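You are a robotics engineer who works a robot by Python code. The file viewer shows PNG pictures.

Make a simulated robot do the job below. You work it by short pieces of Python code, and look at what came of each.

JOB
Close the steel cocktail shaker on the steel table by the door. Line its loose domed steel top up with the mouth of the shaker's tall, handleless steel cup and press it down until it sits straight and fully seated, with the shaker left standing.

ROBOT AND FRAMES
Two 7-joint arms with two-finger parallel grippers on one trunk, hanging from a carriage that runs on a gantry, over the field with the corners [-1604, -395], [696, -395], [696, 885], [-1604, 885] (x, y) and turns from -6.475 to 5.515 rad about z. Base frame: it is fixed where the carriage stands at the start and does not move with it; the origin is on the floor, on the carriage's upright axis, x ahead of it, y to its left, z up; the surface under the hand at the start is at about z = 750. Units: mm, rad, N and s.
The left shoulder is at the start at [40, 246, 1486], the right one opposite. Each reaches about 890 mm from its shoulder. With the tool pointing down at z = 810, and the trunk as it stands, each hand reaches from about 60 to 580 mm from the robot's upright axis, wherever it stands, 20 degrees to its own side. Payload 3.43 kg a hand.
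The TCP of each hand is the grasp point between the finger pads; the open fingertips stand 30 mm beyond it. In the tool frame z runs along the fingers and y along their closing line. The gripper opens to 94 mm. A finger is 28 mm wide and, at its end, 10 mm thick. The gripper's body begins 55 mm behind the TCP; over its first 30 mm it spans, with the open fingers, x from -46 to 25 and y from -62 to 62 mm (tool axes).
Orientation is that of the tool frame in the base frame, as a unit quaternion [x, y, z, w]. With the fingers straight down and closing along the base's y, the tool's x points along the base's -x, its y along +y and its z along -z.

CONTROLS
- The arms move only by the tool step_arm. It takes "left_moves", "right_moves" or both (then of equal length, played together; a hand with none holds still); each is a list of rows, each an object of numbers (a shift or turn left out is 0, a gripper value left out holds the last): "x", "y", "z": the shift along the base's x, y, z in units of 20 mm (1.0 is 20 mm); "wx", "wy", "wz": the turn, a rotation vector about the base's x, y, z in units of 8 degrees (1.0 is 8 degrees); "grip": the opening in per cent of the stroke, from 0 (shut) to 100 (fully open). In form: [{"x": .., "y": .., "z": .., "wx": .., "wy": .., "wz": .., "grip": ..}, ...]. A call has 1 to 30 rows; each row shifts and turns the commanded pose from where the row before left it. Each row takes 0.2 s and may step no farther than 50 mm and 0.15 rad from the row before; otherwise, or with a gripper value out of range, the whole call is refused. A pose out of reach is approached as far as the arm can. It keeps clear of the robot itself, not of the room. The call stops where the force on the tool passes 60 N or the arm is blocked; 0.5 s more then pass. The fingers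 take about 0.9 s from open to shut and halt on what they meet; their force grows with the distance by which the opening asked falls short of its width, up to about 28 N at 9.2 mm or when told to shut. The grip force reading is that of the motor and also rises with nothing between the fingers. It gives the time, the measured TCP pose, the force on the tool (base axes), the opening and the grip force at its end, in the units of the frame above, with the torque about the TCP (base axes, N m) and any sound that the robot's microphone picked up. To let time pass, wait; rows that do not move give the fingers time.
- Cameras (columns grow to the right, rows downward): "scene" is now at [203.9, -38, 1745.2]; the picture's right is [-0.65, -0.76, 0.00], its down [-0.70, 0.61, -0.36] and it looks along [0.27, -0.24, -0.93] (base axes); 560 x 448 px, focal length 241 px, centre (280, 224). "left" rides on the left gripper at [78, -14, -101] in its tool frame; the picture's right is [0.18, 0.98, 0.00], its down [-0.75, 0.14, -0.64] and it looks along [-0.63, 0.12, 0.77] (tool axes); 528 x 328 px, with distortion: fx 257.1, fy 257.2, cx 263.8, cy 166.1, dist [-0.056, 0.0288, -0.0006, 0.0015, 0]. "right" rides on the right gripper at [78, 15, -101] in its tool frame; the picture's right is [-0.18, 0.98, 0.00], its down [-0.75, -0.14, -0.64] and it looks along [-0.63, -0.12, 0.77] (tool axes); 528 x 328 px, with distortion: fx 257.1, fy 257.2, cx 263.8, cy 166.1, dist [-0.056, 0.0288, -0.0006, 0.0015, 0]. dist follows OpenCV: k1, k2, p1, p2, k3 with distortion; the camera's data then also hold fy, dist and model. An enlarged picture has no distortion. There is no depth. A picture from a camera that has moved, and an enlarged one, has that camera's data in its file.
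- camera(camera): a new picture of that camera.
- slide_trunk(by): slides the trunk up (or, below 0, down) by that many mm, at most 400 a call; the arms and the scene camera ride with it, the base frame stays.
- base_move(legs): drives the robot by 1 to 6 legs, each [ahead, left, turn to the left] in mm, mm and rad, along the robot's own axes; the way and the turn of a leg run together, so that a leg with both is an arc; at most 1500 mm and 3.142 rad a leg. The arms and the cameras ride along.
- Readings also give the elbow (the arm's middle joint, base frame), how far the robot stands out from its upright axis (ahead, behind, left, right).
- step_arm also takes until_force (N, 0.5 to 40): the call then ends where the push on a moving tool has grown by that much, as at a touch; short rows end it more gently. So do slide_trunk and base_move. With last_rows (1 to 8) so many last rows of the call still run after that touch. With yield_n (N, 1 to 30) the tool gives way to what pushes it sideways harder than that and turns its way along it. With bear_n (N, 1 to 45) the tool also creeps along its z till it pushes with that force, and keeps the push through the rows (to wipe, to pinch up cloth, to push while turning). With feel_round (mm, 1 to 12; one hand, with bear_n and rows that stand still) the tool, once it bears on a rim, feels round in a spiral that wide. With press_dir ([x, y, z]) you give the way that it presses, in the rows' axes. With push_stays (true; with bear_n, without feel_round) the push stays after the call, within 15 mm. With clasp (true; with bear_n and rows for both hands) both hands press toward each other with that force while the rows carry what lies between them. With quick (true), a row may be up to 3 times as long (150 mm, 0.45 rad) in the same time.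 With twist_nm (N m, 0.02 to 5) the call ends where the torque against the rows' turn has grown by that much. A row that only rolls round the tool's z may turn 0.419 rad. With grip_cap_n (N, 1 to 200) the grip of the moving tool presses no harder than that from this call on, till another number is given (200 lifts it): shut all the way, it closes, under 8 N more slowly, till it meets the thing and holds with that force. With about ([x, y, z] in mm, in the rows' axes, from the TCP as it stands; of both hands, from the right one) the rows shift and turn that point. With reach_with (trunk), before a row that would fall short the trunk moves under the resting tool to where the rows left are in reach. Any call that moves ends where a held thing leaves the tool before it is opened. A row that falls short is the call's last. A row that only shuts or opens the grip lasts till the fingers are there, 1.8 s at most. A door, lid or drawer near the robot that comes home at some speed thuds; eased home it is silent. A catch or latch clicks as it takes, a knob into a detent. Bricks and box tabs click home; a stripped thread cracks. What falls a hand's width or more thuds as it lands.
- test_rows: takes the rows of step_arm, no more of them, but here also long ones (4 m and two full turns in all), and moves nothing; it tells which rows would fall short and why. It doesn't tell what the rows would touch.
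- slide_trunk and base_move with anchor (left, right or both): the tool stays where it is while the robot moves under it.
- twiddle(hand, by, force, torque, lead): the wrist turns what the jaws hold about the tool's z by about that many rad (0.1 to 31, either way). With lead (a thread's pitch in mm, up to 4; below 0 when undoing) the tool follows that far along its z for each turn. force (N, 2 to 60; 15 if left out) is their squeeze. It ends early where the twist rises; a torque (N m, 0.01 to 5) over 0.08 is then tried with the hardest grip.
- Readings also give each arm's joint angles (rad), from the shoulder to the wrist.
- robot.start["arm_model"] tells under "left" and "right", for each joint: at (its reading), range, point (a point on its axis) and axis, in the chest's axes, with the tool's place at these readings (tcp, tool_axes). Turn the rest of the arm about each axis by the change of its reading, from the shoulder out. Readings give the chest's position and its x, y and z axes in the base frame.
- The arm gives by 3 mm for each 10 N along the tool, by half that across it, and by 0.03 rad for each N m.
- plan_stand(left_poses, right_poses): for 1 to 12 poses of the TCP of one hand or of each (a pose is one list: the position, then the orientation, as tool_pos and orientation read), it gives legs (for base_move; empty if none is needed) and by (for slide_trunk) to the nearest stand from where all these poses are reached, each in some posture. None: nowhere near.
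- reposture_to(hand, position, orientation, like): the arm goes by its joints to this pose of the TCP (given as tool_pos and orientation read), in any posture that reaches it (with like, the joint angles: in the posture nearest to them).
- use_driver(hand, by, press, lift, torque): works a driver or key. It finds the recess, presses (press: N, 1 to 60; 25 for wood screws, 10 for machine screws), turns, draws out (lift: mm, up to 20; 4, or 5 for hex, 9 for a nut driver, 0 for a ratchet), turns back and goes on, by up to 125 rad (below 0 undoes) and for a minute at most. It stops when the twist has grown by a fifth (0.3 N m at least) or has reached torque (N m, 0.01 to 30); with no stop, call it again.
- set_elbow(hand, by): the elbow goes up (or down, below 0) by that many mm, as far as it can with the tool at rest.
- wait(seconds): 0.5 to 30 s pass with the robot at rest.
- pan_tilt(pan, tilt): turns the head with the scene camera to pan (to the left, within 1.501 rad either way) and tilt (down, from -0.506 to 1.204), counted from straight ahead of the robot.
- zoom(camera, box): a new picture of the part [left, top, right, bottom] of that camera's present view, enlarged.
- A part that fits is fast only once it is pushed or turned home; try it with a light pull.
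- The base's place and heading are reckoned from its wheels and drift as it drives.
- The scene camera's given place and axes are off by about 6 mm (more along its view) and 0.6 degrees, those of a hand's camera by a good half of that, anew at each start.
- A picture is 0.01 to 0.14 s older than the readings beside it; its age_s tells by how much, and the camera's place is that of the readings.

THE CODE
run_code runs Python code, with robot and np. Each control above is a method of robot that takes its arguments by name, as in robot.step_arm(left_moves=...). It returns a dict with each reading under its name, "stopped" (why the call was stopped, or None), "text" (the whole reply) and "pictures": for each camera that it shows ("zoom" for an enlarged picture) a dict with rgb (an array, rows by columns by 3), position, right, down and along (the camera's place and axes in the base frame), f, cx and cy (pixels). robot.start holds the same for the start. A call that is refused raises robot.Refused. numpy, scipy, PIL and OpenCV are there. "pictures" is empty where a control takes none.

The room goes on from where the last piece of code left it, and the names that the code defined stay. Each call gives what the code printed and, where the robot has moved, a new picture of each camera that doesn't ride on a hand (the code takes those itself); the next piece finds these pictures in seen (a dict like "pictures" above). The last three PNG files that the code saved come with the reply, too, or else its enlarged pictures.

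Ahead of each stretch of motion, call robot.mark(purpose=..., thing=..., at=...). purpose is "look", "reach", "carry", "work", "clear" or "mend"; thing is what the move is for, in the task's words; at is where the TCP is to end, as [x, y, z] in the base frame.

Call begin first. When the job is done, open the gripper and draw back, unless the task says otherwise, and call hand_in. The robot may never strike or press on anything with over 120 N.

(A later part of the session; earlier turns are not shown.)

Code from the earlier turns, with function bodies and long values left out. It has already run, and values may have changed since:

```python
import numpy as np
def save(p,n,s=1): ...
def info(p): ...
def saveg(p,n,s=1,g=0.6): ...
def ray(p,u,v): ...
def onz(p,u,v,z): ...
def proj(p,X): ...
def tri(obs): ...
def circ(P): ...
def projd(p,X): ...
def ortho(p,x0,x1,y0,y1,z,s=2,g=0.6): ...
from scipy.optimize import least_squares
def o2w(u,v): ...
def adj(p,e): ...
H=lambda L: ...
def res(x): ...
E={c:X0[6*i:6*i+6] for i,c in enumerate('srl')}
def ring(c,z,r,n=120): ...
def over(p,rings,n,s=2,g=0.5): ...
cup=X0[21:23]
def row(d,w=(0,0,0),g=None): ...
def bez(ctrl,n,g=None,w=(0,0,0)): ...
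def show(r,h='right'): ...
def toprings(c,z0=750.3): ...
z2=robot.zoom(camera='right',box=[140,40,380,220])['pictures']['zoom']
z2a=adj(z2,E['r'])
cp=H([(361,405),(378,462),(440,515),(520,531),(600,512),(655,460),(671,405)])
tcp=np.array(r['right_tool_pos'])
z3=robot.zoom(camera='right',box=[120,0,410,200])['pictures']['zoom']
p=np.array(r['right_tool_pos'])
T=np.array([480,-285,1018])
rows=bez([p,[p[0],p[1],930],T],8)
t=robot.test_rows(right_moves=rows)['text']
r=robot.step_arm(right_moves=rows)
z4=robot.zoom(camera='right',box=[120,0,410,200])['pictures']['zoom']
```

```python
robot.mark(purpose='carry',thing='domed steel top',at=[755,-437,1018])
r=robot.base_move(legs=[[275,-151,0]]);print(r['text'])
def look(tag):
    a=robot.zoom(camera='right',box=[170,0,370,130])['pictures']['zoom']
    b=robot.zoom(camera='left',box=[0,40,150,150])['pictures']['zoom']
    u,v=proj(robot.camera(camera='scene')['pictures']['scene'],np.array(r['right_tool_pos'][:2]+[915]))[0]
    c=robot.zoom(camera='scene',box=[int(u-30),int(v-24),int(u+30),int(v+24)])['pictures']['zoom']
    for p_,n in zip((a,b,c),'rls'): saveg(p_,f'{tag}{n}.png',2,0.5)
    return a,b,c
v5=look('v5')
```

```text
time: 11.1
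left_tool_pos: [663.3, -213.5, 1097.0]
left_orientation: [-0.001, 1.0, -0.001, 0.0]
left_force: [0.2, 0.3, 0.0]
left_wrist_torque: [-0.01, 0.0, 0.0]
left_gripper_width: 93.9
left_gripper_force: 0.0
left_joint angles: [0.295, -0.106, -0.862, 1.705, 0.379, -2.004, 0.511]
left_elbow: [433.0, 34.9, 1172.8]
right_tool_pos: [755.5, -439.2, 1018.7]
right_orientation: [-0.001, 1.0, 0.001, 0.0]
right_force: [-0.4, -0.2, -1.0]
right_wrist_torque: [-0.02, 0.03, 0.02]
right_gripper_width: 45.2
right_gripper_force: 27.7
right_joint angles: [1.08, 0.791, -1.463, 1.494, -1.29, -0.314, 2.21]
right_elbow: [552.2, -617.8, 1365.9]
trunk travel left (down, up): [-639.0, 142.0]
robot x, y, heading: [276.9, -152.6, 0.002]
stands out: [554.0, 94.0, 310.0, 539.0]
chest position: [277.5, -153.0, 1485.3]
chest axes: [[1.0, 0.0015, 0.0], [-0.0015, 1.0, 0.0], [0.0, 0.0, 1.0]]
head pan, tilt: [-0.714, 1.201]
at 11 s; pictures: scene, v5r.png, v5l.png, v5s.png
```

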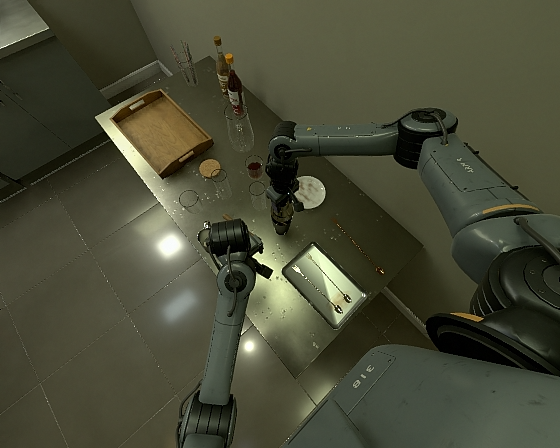

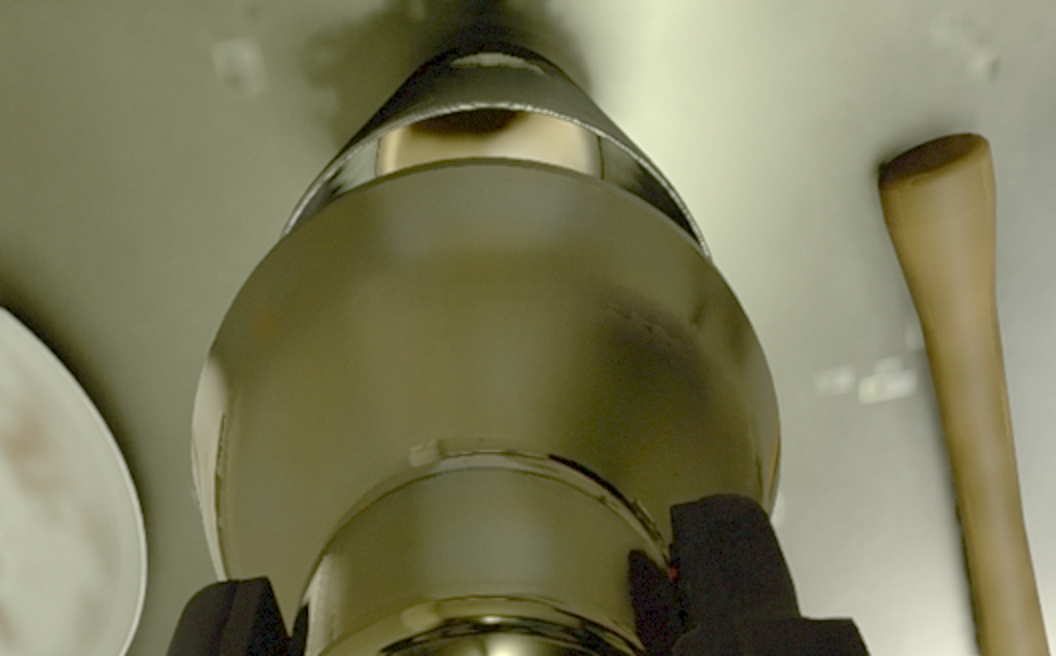

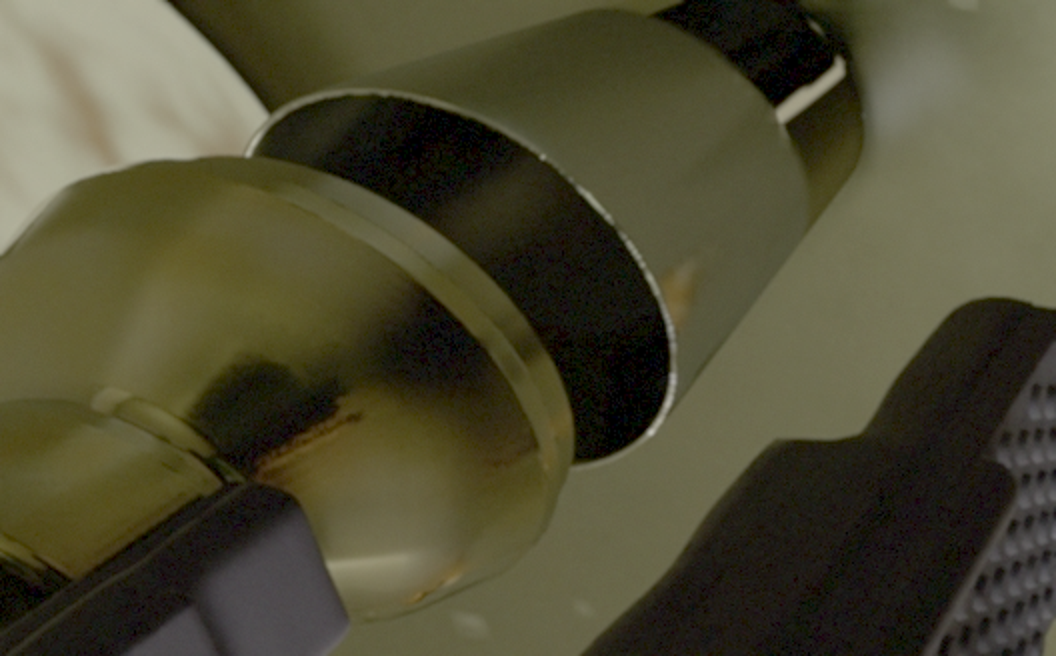

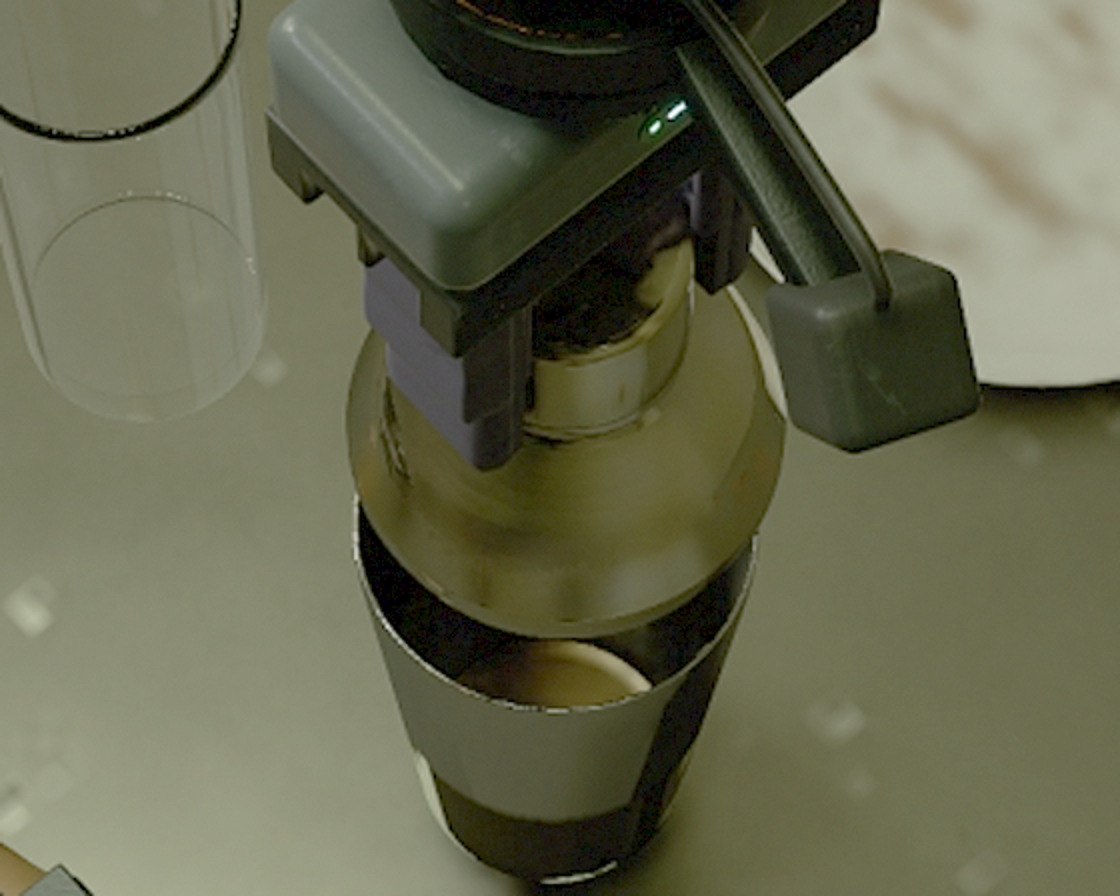

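```python
a,b,c=v5
O5={'rim':[('r',a,H([(287,230),(305,198),(340,158),(380,131),(430,112),(490,105),(550,113),(600,133),(650,170),(685,210),(708,252)])),
('l',b,H([(247,153),(270,118),(310,98),(360,91),(420,99),(480,120),(543,157),(590,198),(630,245),(660,300),(674,360),(668,405),(650,435),(615,456),(580,465)])),
('s',c,H([(356,500),(357,550),(378,610),(420,660),(480,695),(560,711),(640,695),(700,655),(740,600),(756,540)]))],
'fl':[('r',a,H([(192,440),(205,365),(240,290),(282,238),(330,203),(490,165),(670,218),(712,260),(750,320),(772,380),(781,450)])),
('l',b,H([(70,186),(130,167),(270,194),(330,222),(400,267),(450,312),(500,372),(535,435),(547,480),(540,538)])),
('s',c,H([(346,420),(355,365),(357,490),(385,545),(785,430),(775,490),(770,355)]))],
'pl':[('r',a,H([(440,160),(490,157),(550,164)])),('l',b,H([(250,157),(300,166),(350,182),(400,207),(450,242),(500,289),(540,341),(565,392),(574,440)])),
('s',c,H([(450,607),(500,629),(570,639),(640,625),(700,592)]))]}
from scipy.spatial import cKDTree
def pixres(q,L,cc,z_,R_):
    out=[]
    for u,v in L:
        f=lambda u,v:np.linalg.norm(onz(q,u,v,z_)[:2]-cc)-R_
        f0=f(u,v);g=np.hypot(f(u+.5,v)-f0,f(u,v+.5)-f0)*2;out.append(f0/g)
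    return out
def fit(O,tcp,sig=1.0):
    def res(x):
        e={c:E[c]+np.r_[x[10+3*i:13+3*i],0,0,0] for i,c in enumerate('srl')}
        rr=list(x[10:13]/(2*sig))+list(x[13:16]/0.1)+list(x[16:19]/sig)
        for n,cc,z_,R_ in (('rim',x[0:2],x[2],x[3]),('fl',x[4:6],x[6],x[7]),('pl',x[4:6],x[8],x[9])):
            for c,p_,L in O[n]: rr+=[t/0.6 for t in pixres(adj(p_,e[c]),L,cc,z_,R_)]
        return np.array(rr)
    S=least_squares(res,np.r_[755,-437,893,41,tcp[0],tcp[1],tcp[2]-76,42,tcp[2]-89,40,np.zeros(9)])
    x=S.x;Cv=np.linalg.inv(S.jac.T@S.jac)
    print('cup',x[:4].round(2),'top',x[4:10].round(2),'offset',(x[:2]-x[4:6]).round(2),'cams',x[10:].round(1),'rms',np.sqrt(np.mean(S.fun**2)).round(2))
    print('sd off',[np.sqrt(Cv[i,i]+Cv[i+4,i+4]-2*Cv[i,i+4]).round(2) for i in (0,1)])
    return x
x5=fit(O5,r['right_tool_pos']);fit(O5,r['right_tool_pos'],3)
for i,(k,p_) in enumerate(zip('srl',(c,a,b))):
    over(adj(p_,E[k]+np.r_[x5[10+3*i:13+3*i],0,0,0]),[ring(x5[:2],x5[2],x5[3]),ring(x5[4:6],x5[6],x5[7]),ring(x5[4:6],x5[8],x5[9]),ring(x5[4:6],x5[8]+56.6,23)],k+'5.png')
```

```text
cup [ 756.34 -438.35  890.58   41.32] top [ 754.61 -438.66  944.16   42.74  927.83   39.77] offset [1.73 0.31] cams [-0.8  0.1  0.2  0.   0.   0.  -0.6 -0.1 -1.4] rms 1.17
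sd off [np.float64(0.14), np.float64(0.12)]
cup [ 756.39 -438.36  890.2    41.32] top [ 754.69 -438.68  943.8    42.78  927.4    39.78] offset [1.7  0.32] cams [-0.9  0.3  0.5  0.   0.   0.  -0.5 -0.2 -1.9] rms 1.16
sd off [np.float64(0.14), np.float64(0.12)]
at 11 s; pictures: s5.png, r5.png, l5.png
```

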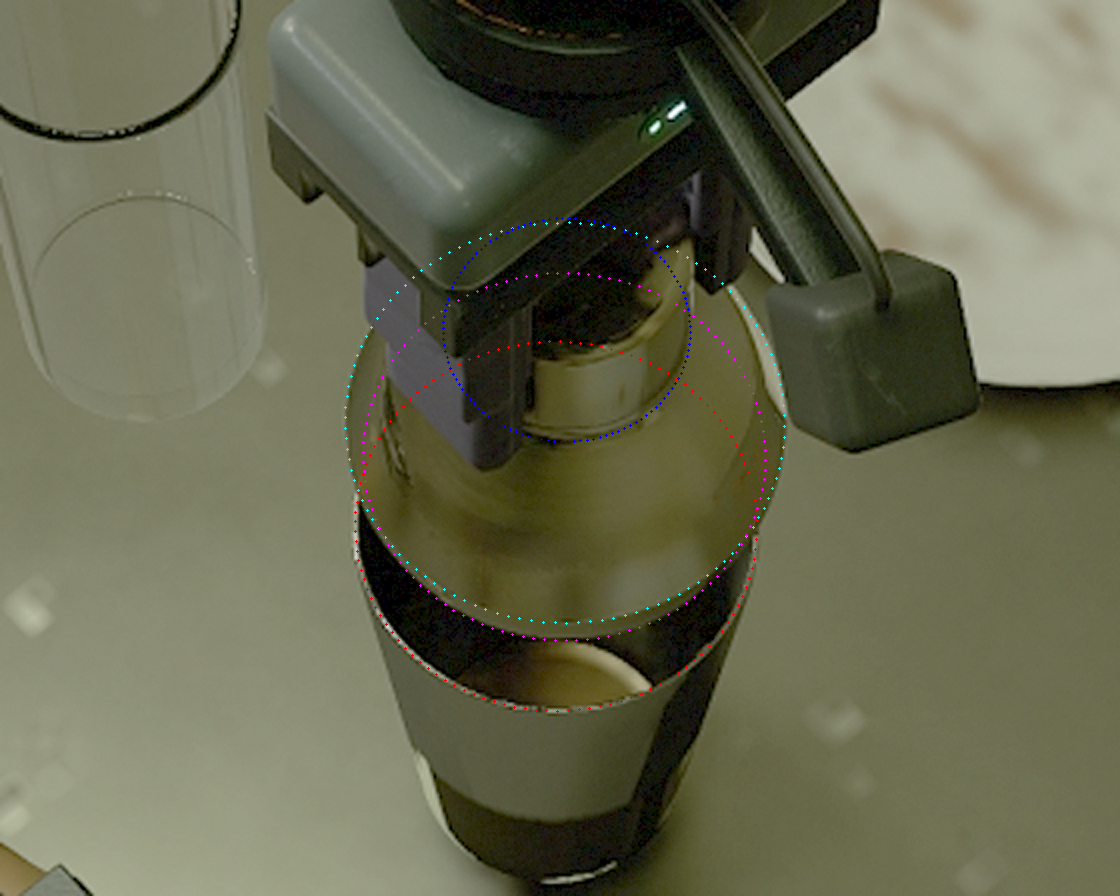

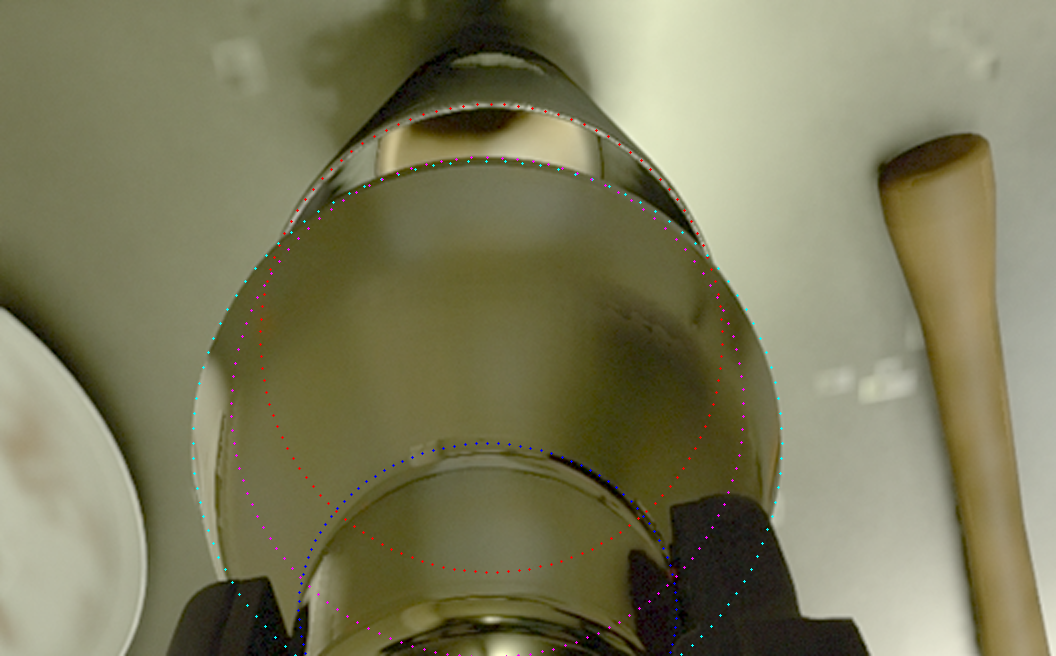

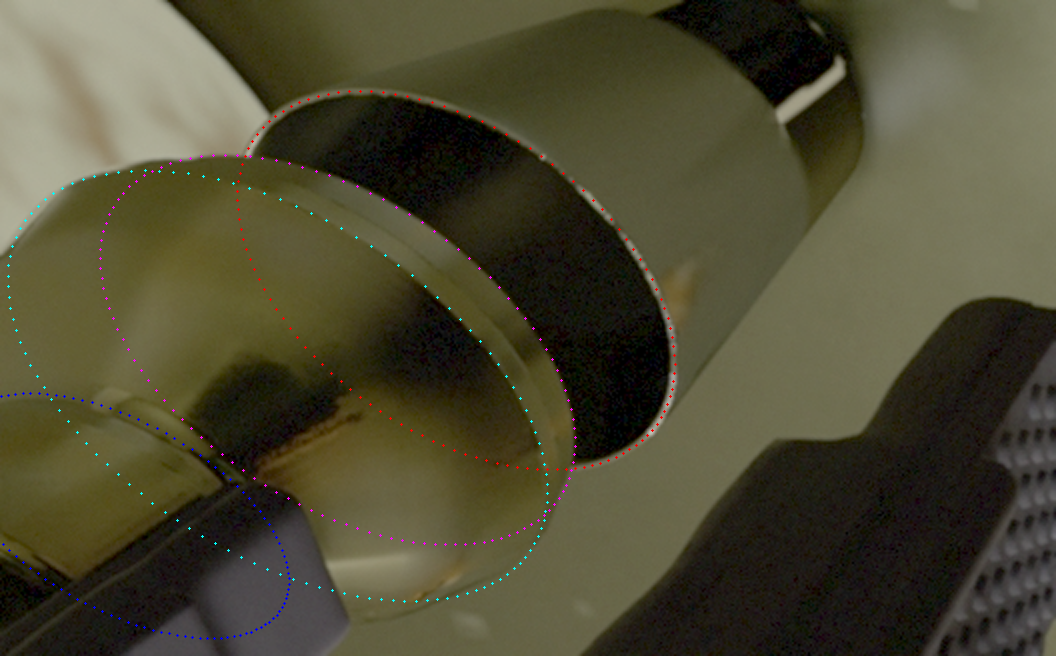

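```python
p5=np.array(r['right_tool_pos']);T=p5+[1.7,0.3,-32]
robot.mark(purpose='carry',thing='domed steel top',at=T.round(1).tolist())
r=robot.step_arm(right_moves=bez([p5,T+[0,0,16],T],5));show(r)
v6=look('v6')
def draw(v,x,tag):
    a,b,c=v
    for i,(k,p_) in enumerate(zip('srl',(c,a,b))):
        over(adj(p_,E[k]+np.r_[x[10+3*i:13+3*i],0,0,0]),[ring(x[:2],x[2],x[3]),ring(x[4:6],x[6],x[7]),ring(x[4:6],x[8],x[9])],k+tag+'.png')
```

```text
{'stopped': None, 'time': 12.4, 'right_tool_pos': [756.3, -439.6, 986.9], 'right_orientation': [-0.001, 1.0, 0.001, 0.0], 'right_force': [-0.6, -0.5, -1.2], 'right_wrist_torque': [0.01, 0.02, 0.06], 'right_gripper_width': 45.2, 'right_gripper_force': 27.1, 'right_joint angles': [1.037, 0.756, -1.478, 1.414, -1.222, -0.326, 2.152], 'right_elbow': [551.1, -610.2, 1351.2], "right joints allow a turn about the tool's z of": [0.873, -5.585], 'robot x, y, heading': [277.0, -152.7, 0.002], 'stands out': [553.0, 94.0, 310.0, 529.0], 'chest position': [277.6, -153.0, 1485.3]}
at 12 s; pictures: scene, v6r.png, v6l.png, v6s.png
```

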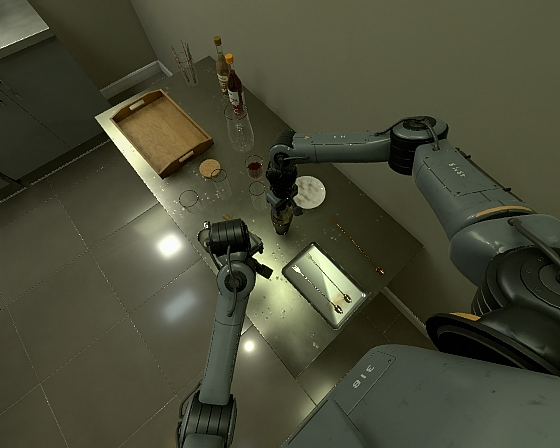

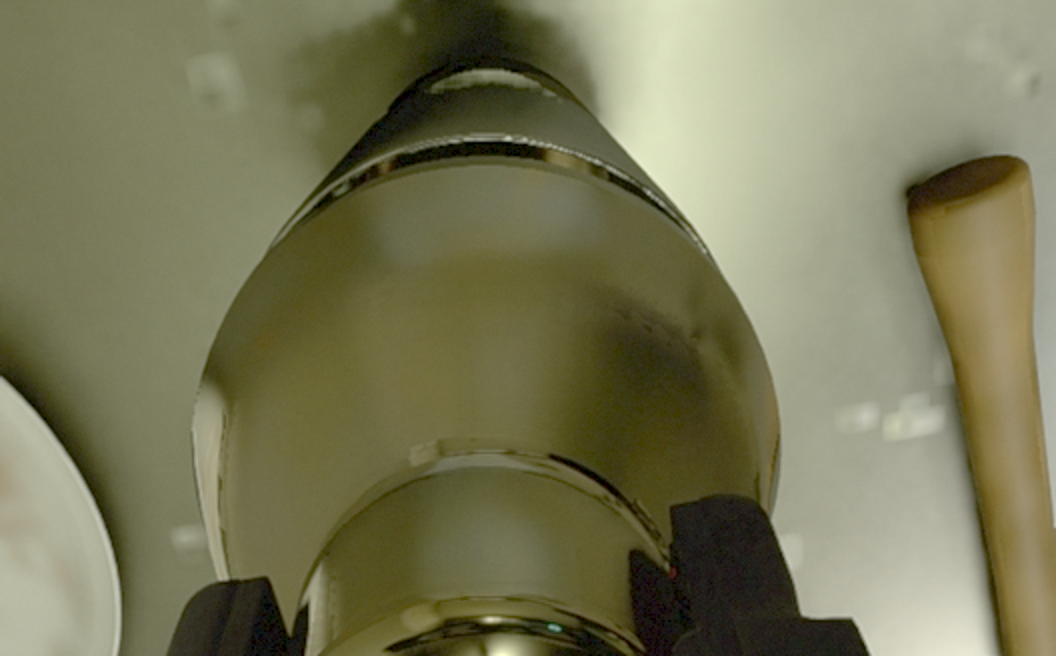

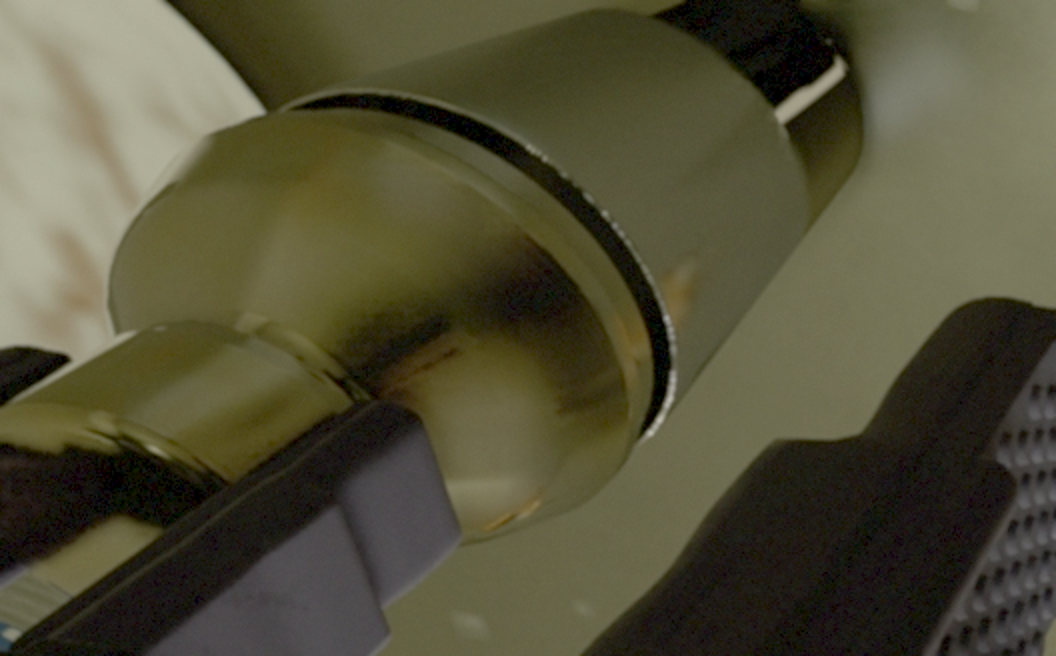

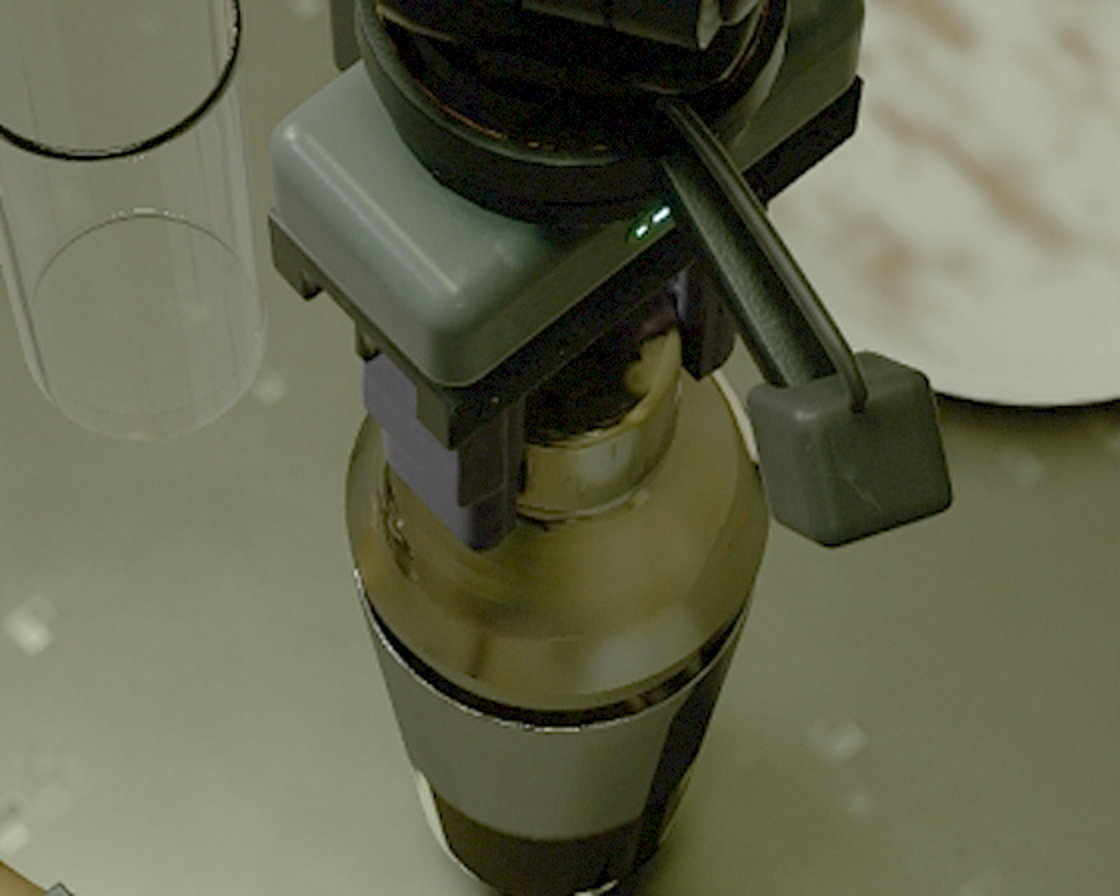

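```python
a,b,c=v6
O6={'rim':[('r',a,H([(277,238),(310,203),(350,173),(400,149),(450,138),(490,136),(550,144),(600,162),(650,191),(690,230)])),
('l',b,H([(310,98),(360,91),(420,99),(480,120),(543,157),(590,198),(630,245),(660,300),(674,360),(668,405),(650,435)])),
('s',c,H([(357,572),(378,629),(420,679),(480,714),(560,730),(640,714),(700,674),(740,619)]))],
'fl':[O5['fl'][0][:1]+(a,)+O5['fl'][0][2:],
('l',b,H([(215,132),(260,117),(350,121),(400,137),(470,174),(530,222),(590,293),(625,360),(634,410),(624,465)])),
('s',c,H([(346,500),(355,447),(357,567),(385,620),(769,510),(760,570),(753,440)]))],
'pl':[('r',a,O5['pl'][0][2]),('l',b,H([(350,108),(400,114),(450,131),(500,157),(550,195),(600,247),(635,300),(653,360),(650,405)])),
('s',c,H([(440,677),(500,703),(560,711),(630,699),(690,665)]))]}
x6=fit(O6,r['right_tool_pos']);draw(v6,x6,'6')
```

```text
cup [ 755.69 -436.97  895.65   41.25] top [ 755.68 -437.06  914.97   42.33  901.81   39.99] offset [0.02 0.09] cams [ 0.2  0.1  0.3 -0.   0.  -0.   0.2 -0.6  0.8] rms 1.06
sd off [np.float64(0.14), np.float64(0.13)]
at 12 s; pictures: s6.png, r6.png, l6.png
```

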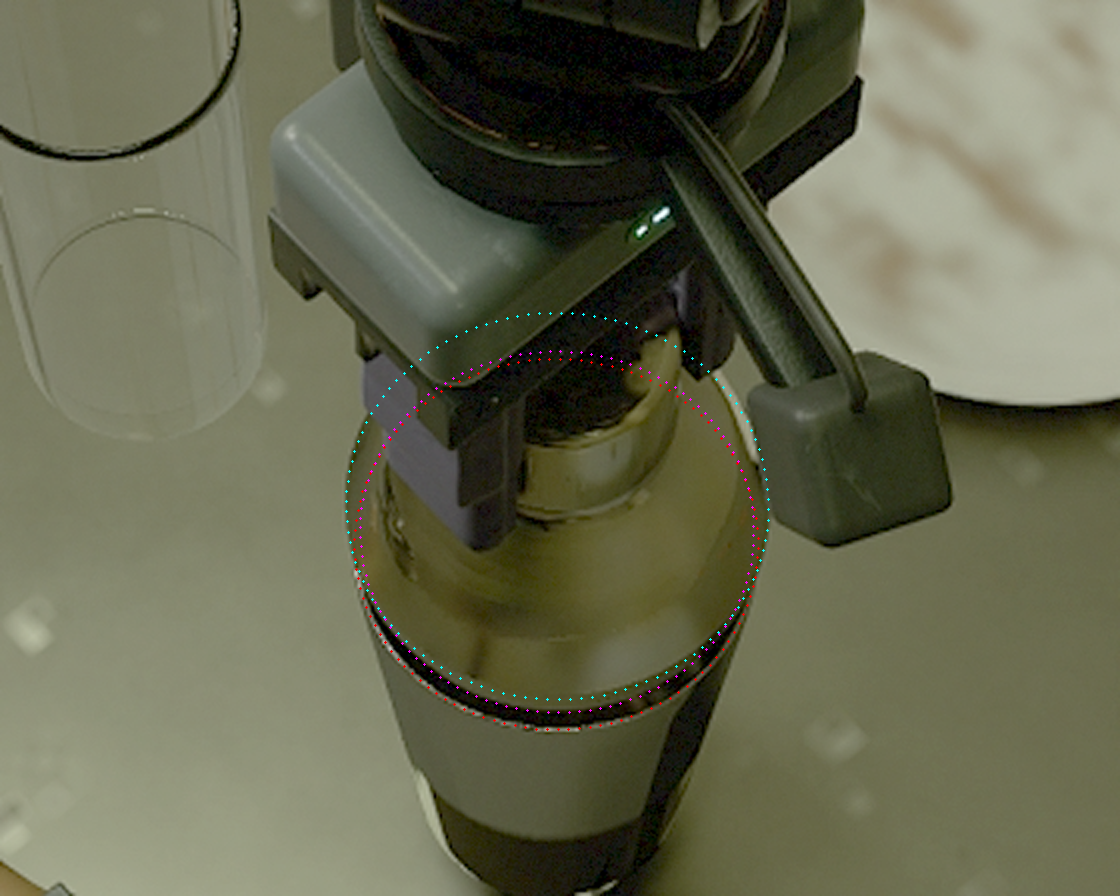

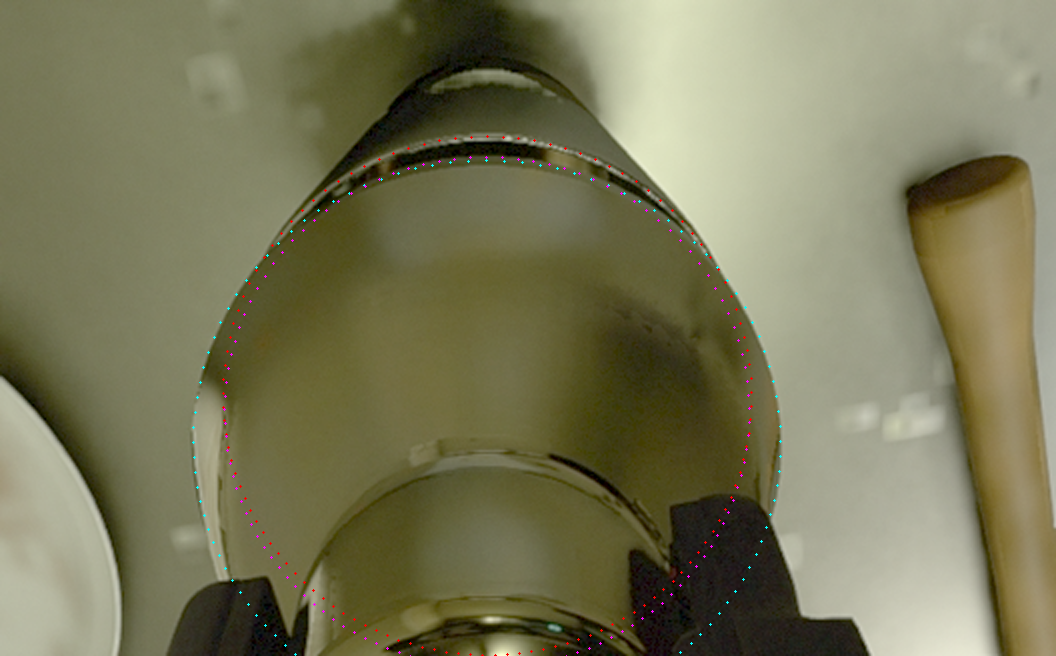

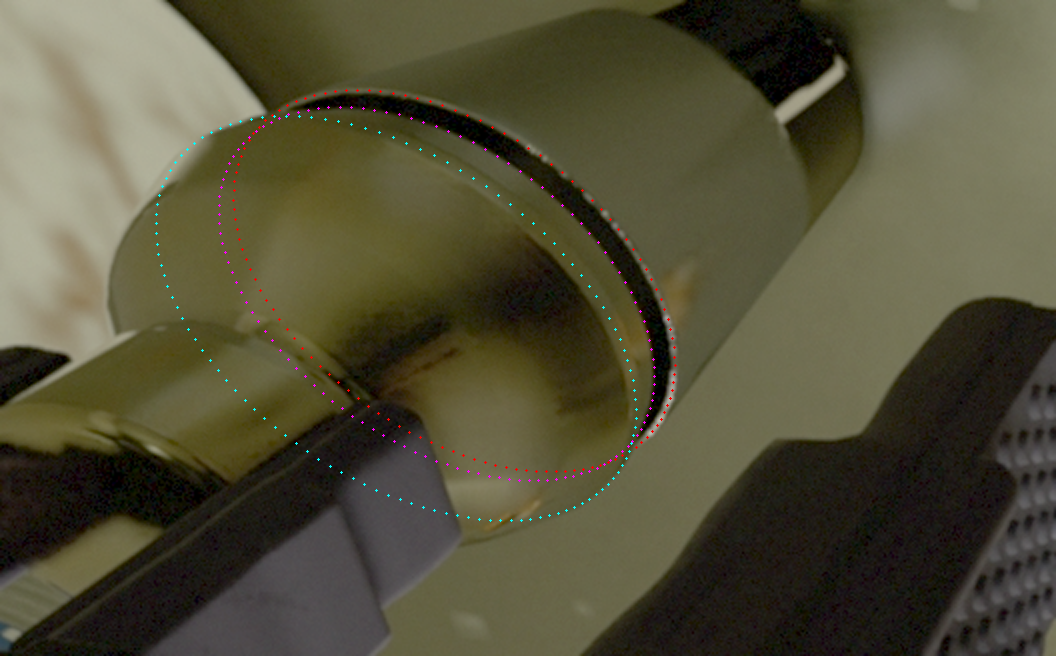

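```python
p6=np.array(r['right_tool_pos'])
robot.mark(purpose='work',thing='domed steel top',at=[p6[0],p6[1],967])
r=robot.step_arm(right_moves=[row([0,0,-2.2])]*10,until_force=6);print(r['text'])
v7=look('v7')
```

```text
time: 14.8
left_tool_pos: [663.4, -213.5, 1096.9]
left_orientation: [-0.001, 1.0, -0.001, 0.0]
left_force: [-0.5, -0.2, 0.6]
left_wrist_torque: [-0.02, -0.02, -0.04]
left_gripper_width: 93.9
left_gripper_force: 0.1
left_joint angles: [0.295, -0.106, -0.862, 1.705, 0.379, -2.004, 0.511]
left_elbow: [433.0, 34.9, 1172.8]
right_tool_pos: [757.3, -438.8, 970.8]
right_orientation: [-0.001, 1.0, 0.001, 0.0]
right_force: [0.2, 0.6, 0.2]
right_wrist_torque: [-0.03, -0.02, -0.01]
right_gripper_width: 45.2
right_gripper_force: 27.6
right_joint angles: [1.016, 0.737, -1.485, 1.374, -1.189, -0.332, 2.122]
right_elbow: [550.6, -605.3, 1345.7]
right joints allow a turn about the tool's z of: [1.047, -5.585]
trunk travel left (down, up): [-639.0, 142.0]
robot x, y, heading: [277.0, -152.7, 0.002]
stands out: [553.0, 94.0, 310.0, 524.0]
chest position: [277.6, -153.1, 1485.3]
chest axes: [[1.0, 0.0015, 0.0], [-0.0015, 1.0, 0.0], [0.0, 0.0, 1.0]]
head pan, tilt: [-0.714, 1.201]
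stopped in row 10 (right hand): the force on the tool changed by as much as was asked; the commanded pose now lies on the row's line, as far along as the tool got
at 15 s; pictures: scene, v7r.png, v7l.png, v7s.png
```

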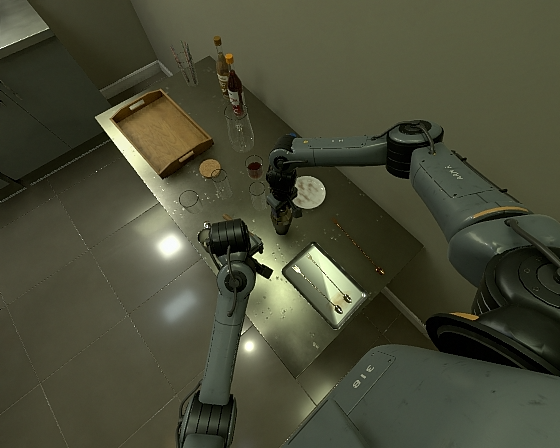

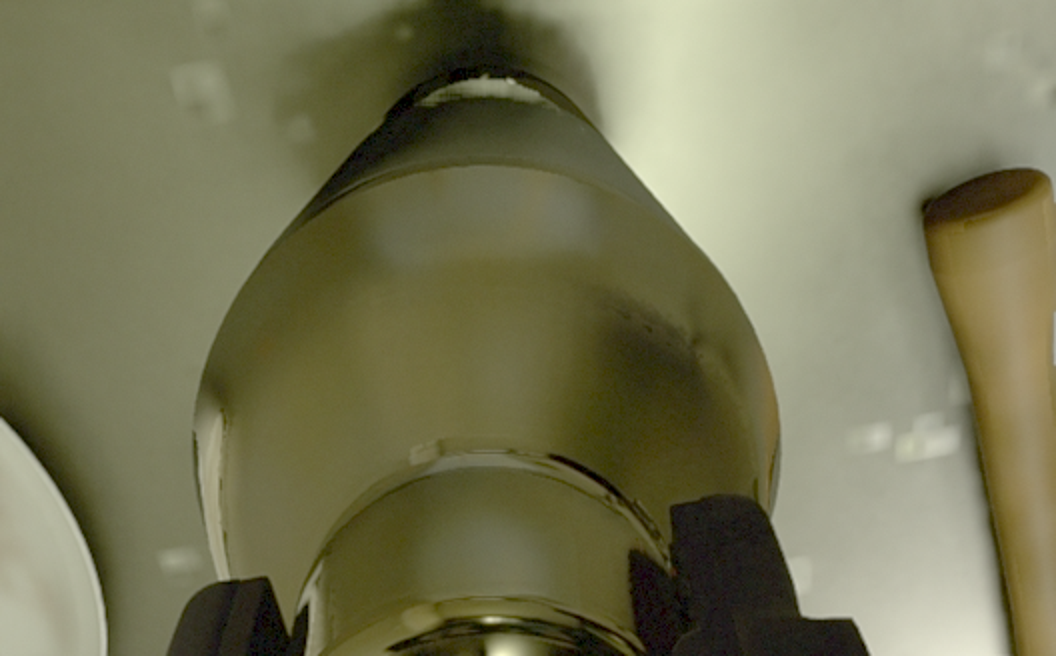

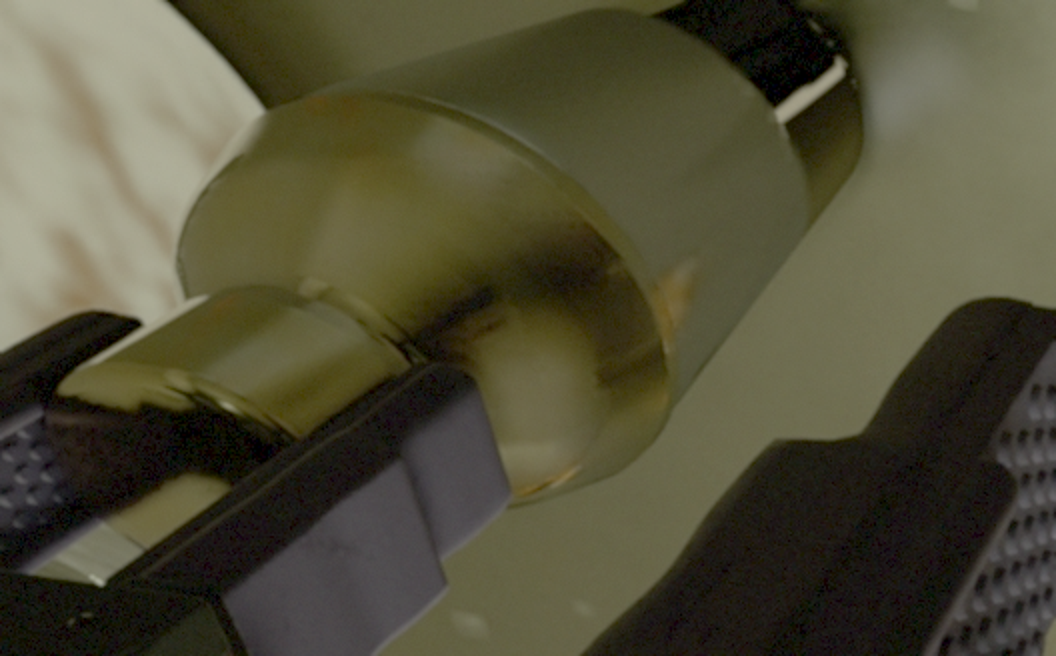

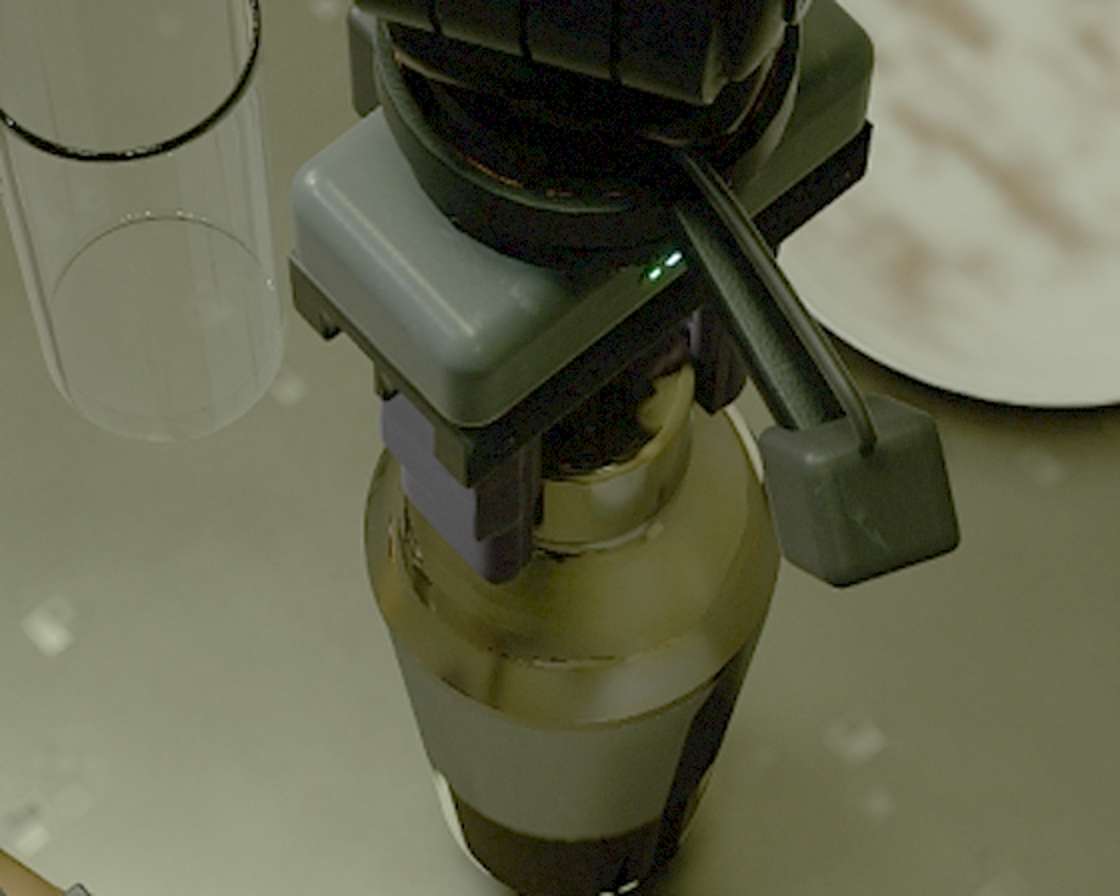

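```python
robot.mark(purpose='work',thing='domed steel top',at=[757,-439,967])
r=robot.step_arm(right_moves=[row([0,0,0])]*8,bear_n=32);print(r['text'])
v8=look('v8')
```

```text
time: 16.6
left_tool_pos: [665.1, -214.9, 1096.5]
left_orientation: [-0.001, 1.0, -0.001, 0.001]
left_force: [0.4, 1.0, -0.5]
left_mean force: [-0.09, -0.13, 0.06]
left_wrist_torque: [-0.03, 0.05, -0.01]
left_gripper_width: 93.9
left_gripper_force: 0.1
left_joint angles: [0.295, -0.106, -0.862, 1.703, 0.379, -2.004, 0.511]
left_elbow: [433.0, 34.9, 1172.8]
right_tool_pos: [761.7, -440.3, 967.6]
right_orientation: [0.001, 1.0, 0.001, 0.004]
right_force: [-2.7, 0.5, 28.7]
right_mean force: [-2.85, 0.13, 24.13]
right_wrist_torque: [-0.12, 0.03, -0.06]
right_gripper_width: 45.0
right_gripper_force: 27.2
right_joint angles: [1.009, 0.73, -1.482, 1.354, -1.175, -0.335, 2.114]
right_elbow: [547.8, -596.7, 1341.4]
right joints allow a turn about the tool's z of: [1.047, -5.585]
trunk travel left (down, up): [-639.0, 142.0]
robot x, y, heading: [277.0, -152.7, 0.002]
stands out: [554.0, 94.0, 309.0, 522.0]
chest position: [277.5, -153.7, 1485.3]
chest axes: [[1.0, 0.0014, 0.0011], [-0.0014, 1.0, -0.0009], [-0.0011, 0.0009, 1.0]]
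head pan, tilt: [-0.714, 1.201]
at 17 s; pictures: scene, v8r.png, v8l.png, v8s.png
```

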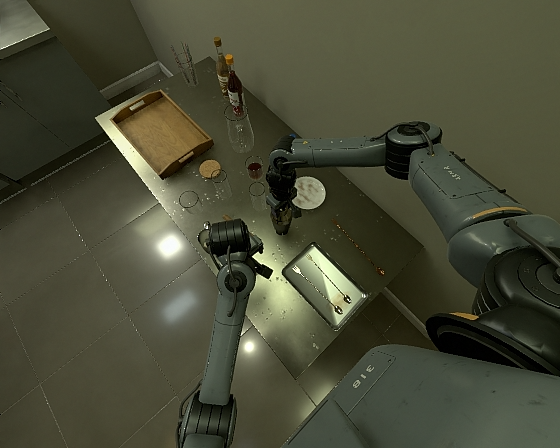

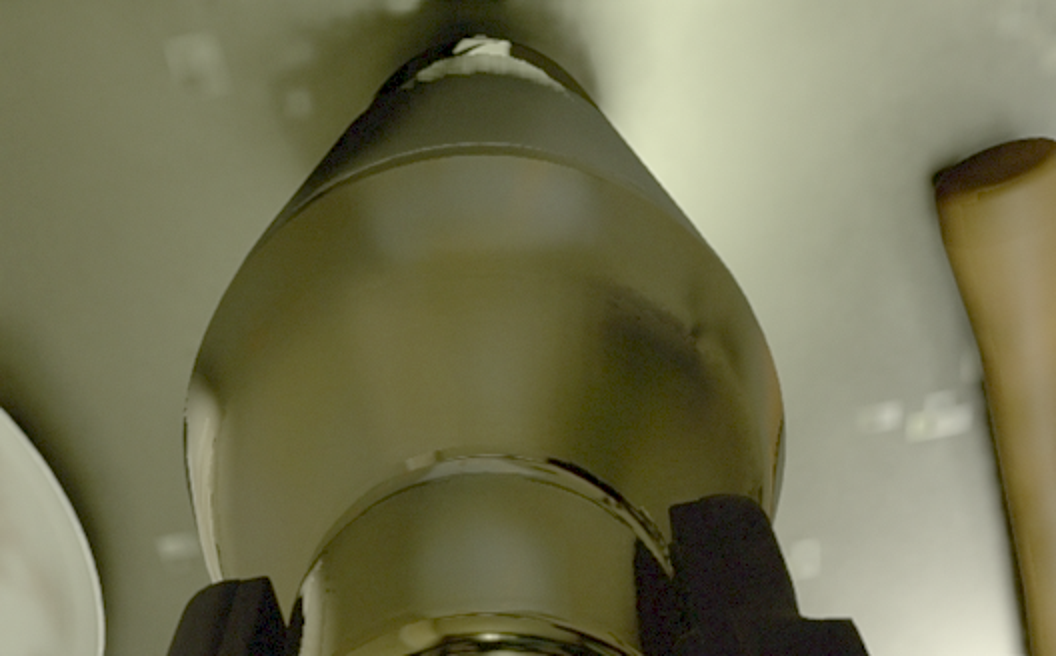

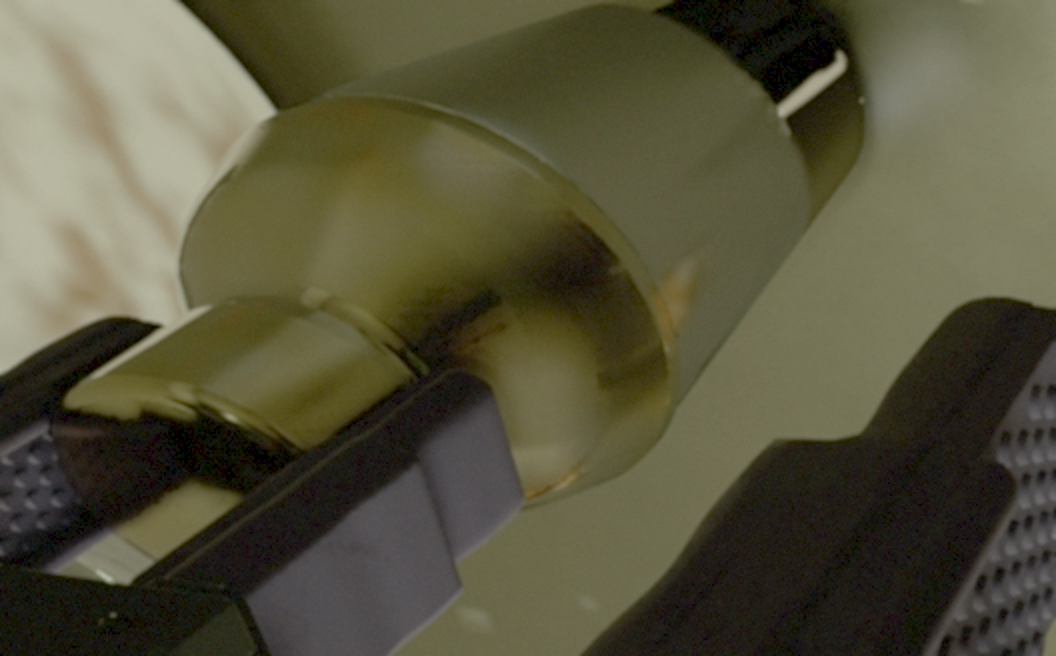

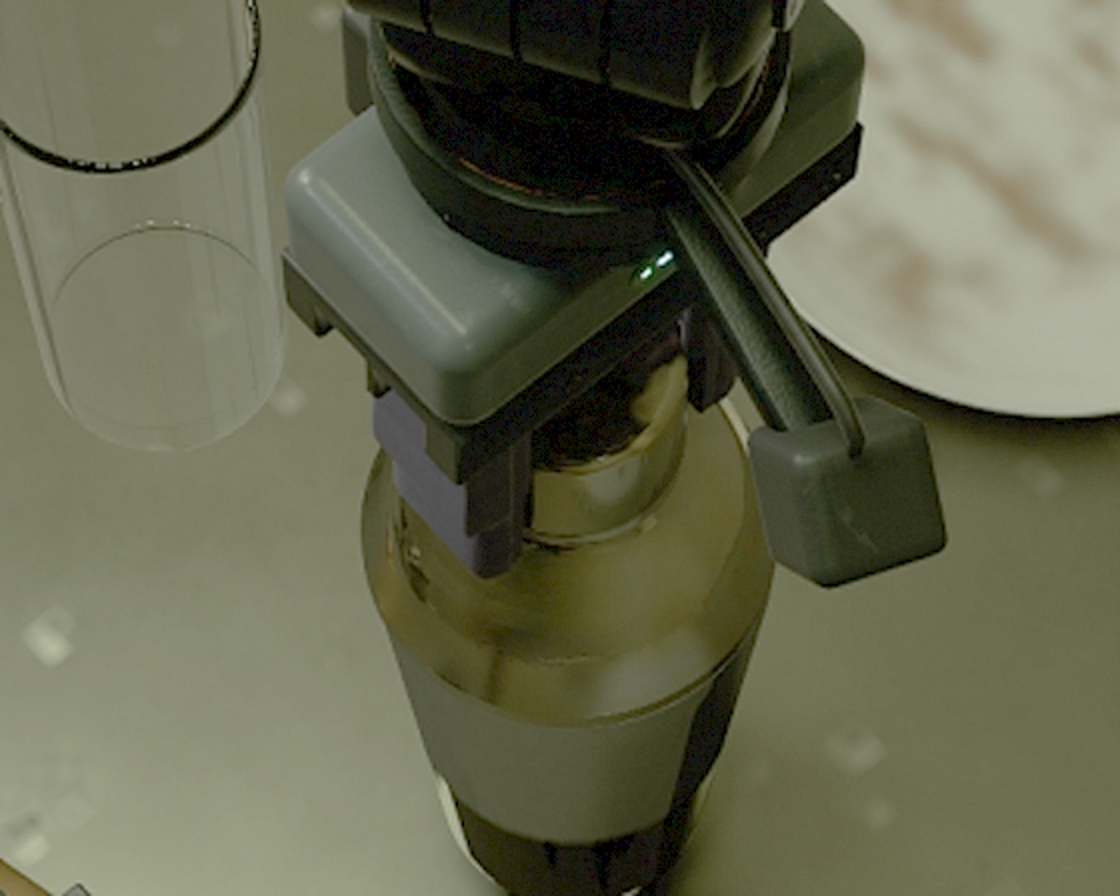

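```python
r=robot.wait(seconds=0.5);show(r)
v9=look('v9')
a9=robot.zoom(camera='left',box=[30,42,110,120])['pictures']['zoom'];saveg(a9,'a9.png',2,0.5)
b9=robot.zoom(camera='left',box=[0,20,150,130])['pictures']['zoom'];saveg(b9,'b9.png',2,0.5)
saveg(v9[0],'c9.png',2,0.5)
```

```text
{'stopped': None, 'time': 17.1, 'right_tool_pos': [761.5, -440.2, 967.4], 'right_orientation': [0.001, 1.0, 0.001, 0.004], 'right_force': [-3.5, -0.4, 29.1], 'right_mean force': [-3.23, -0.17, 28.83], 'right_wrist_torque': [-0.08, 0.01, -0.05], 'right_gripper_width': 44.2, 'right_gripper_force': 26.8, 'right_joint angles': [1.009, 0.73, -1.482, 1.356, -1.175, -0.335, 2.112], 'right_elbow': [547.8, -596.7, 1341.4], 'robot x, y, heading': [277.0, -152.7, 0.002], 'stands out': [554.0, 94.0, 309.0, 522.0], 'chest position': [277.5, -153.7, 1485.3]}
at 17 s; pictures: scene, a9.png, b9.png, c9.png
```

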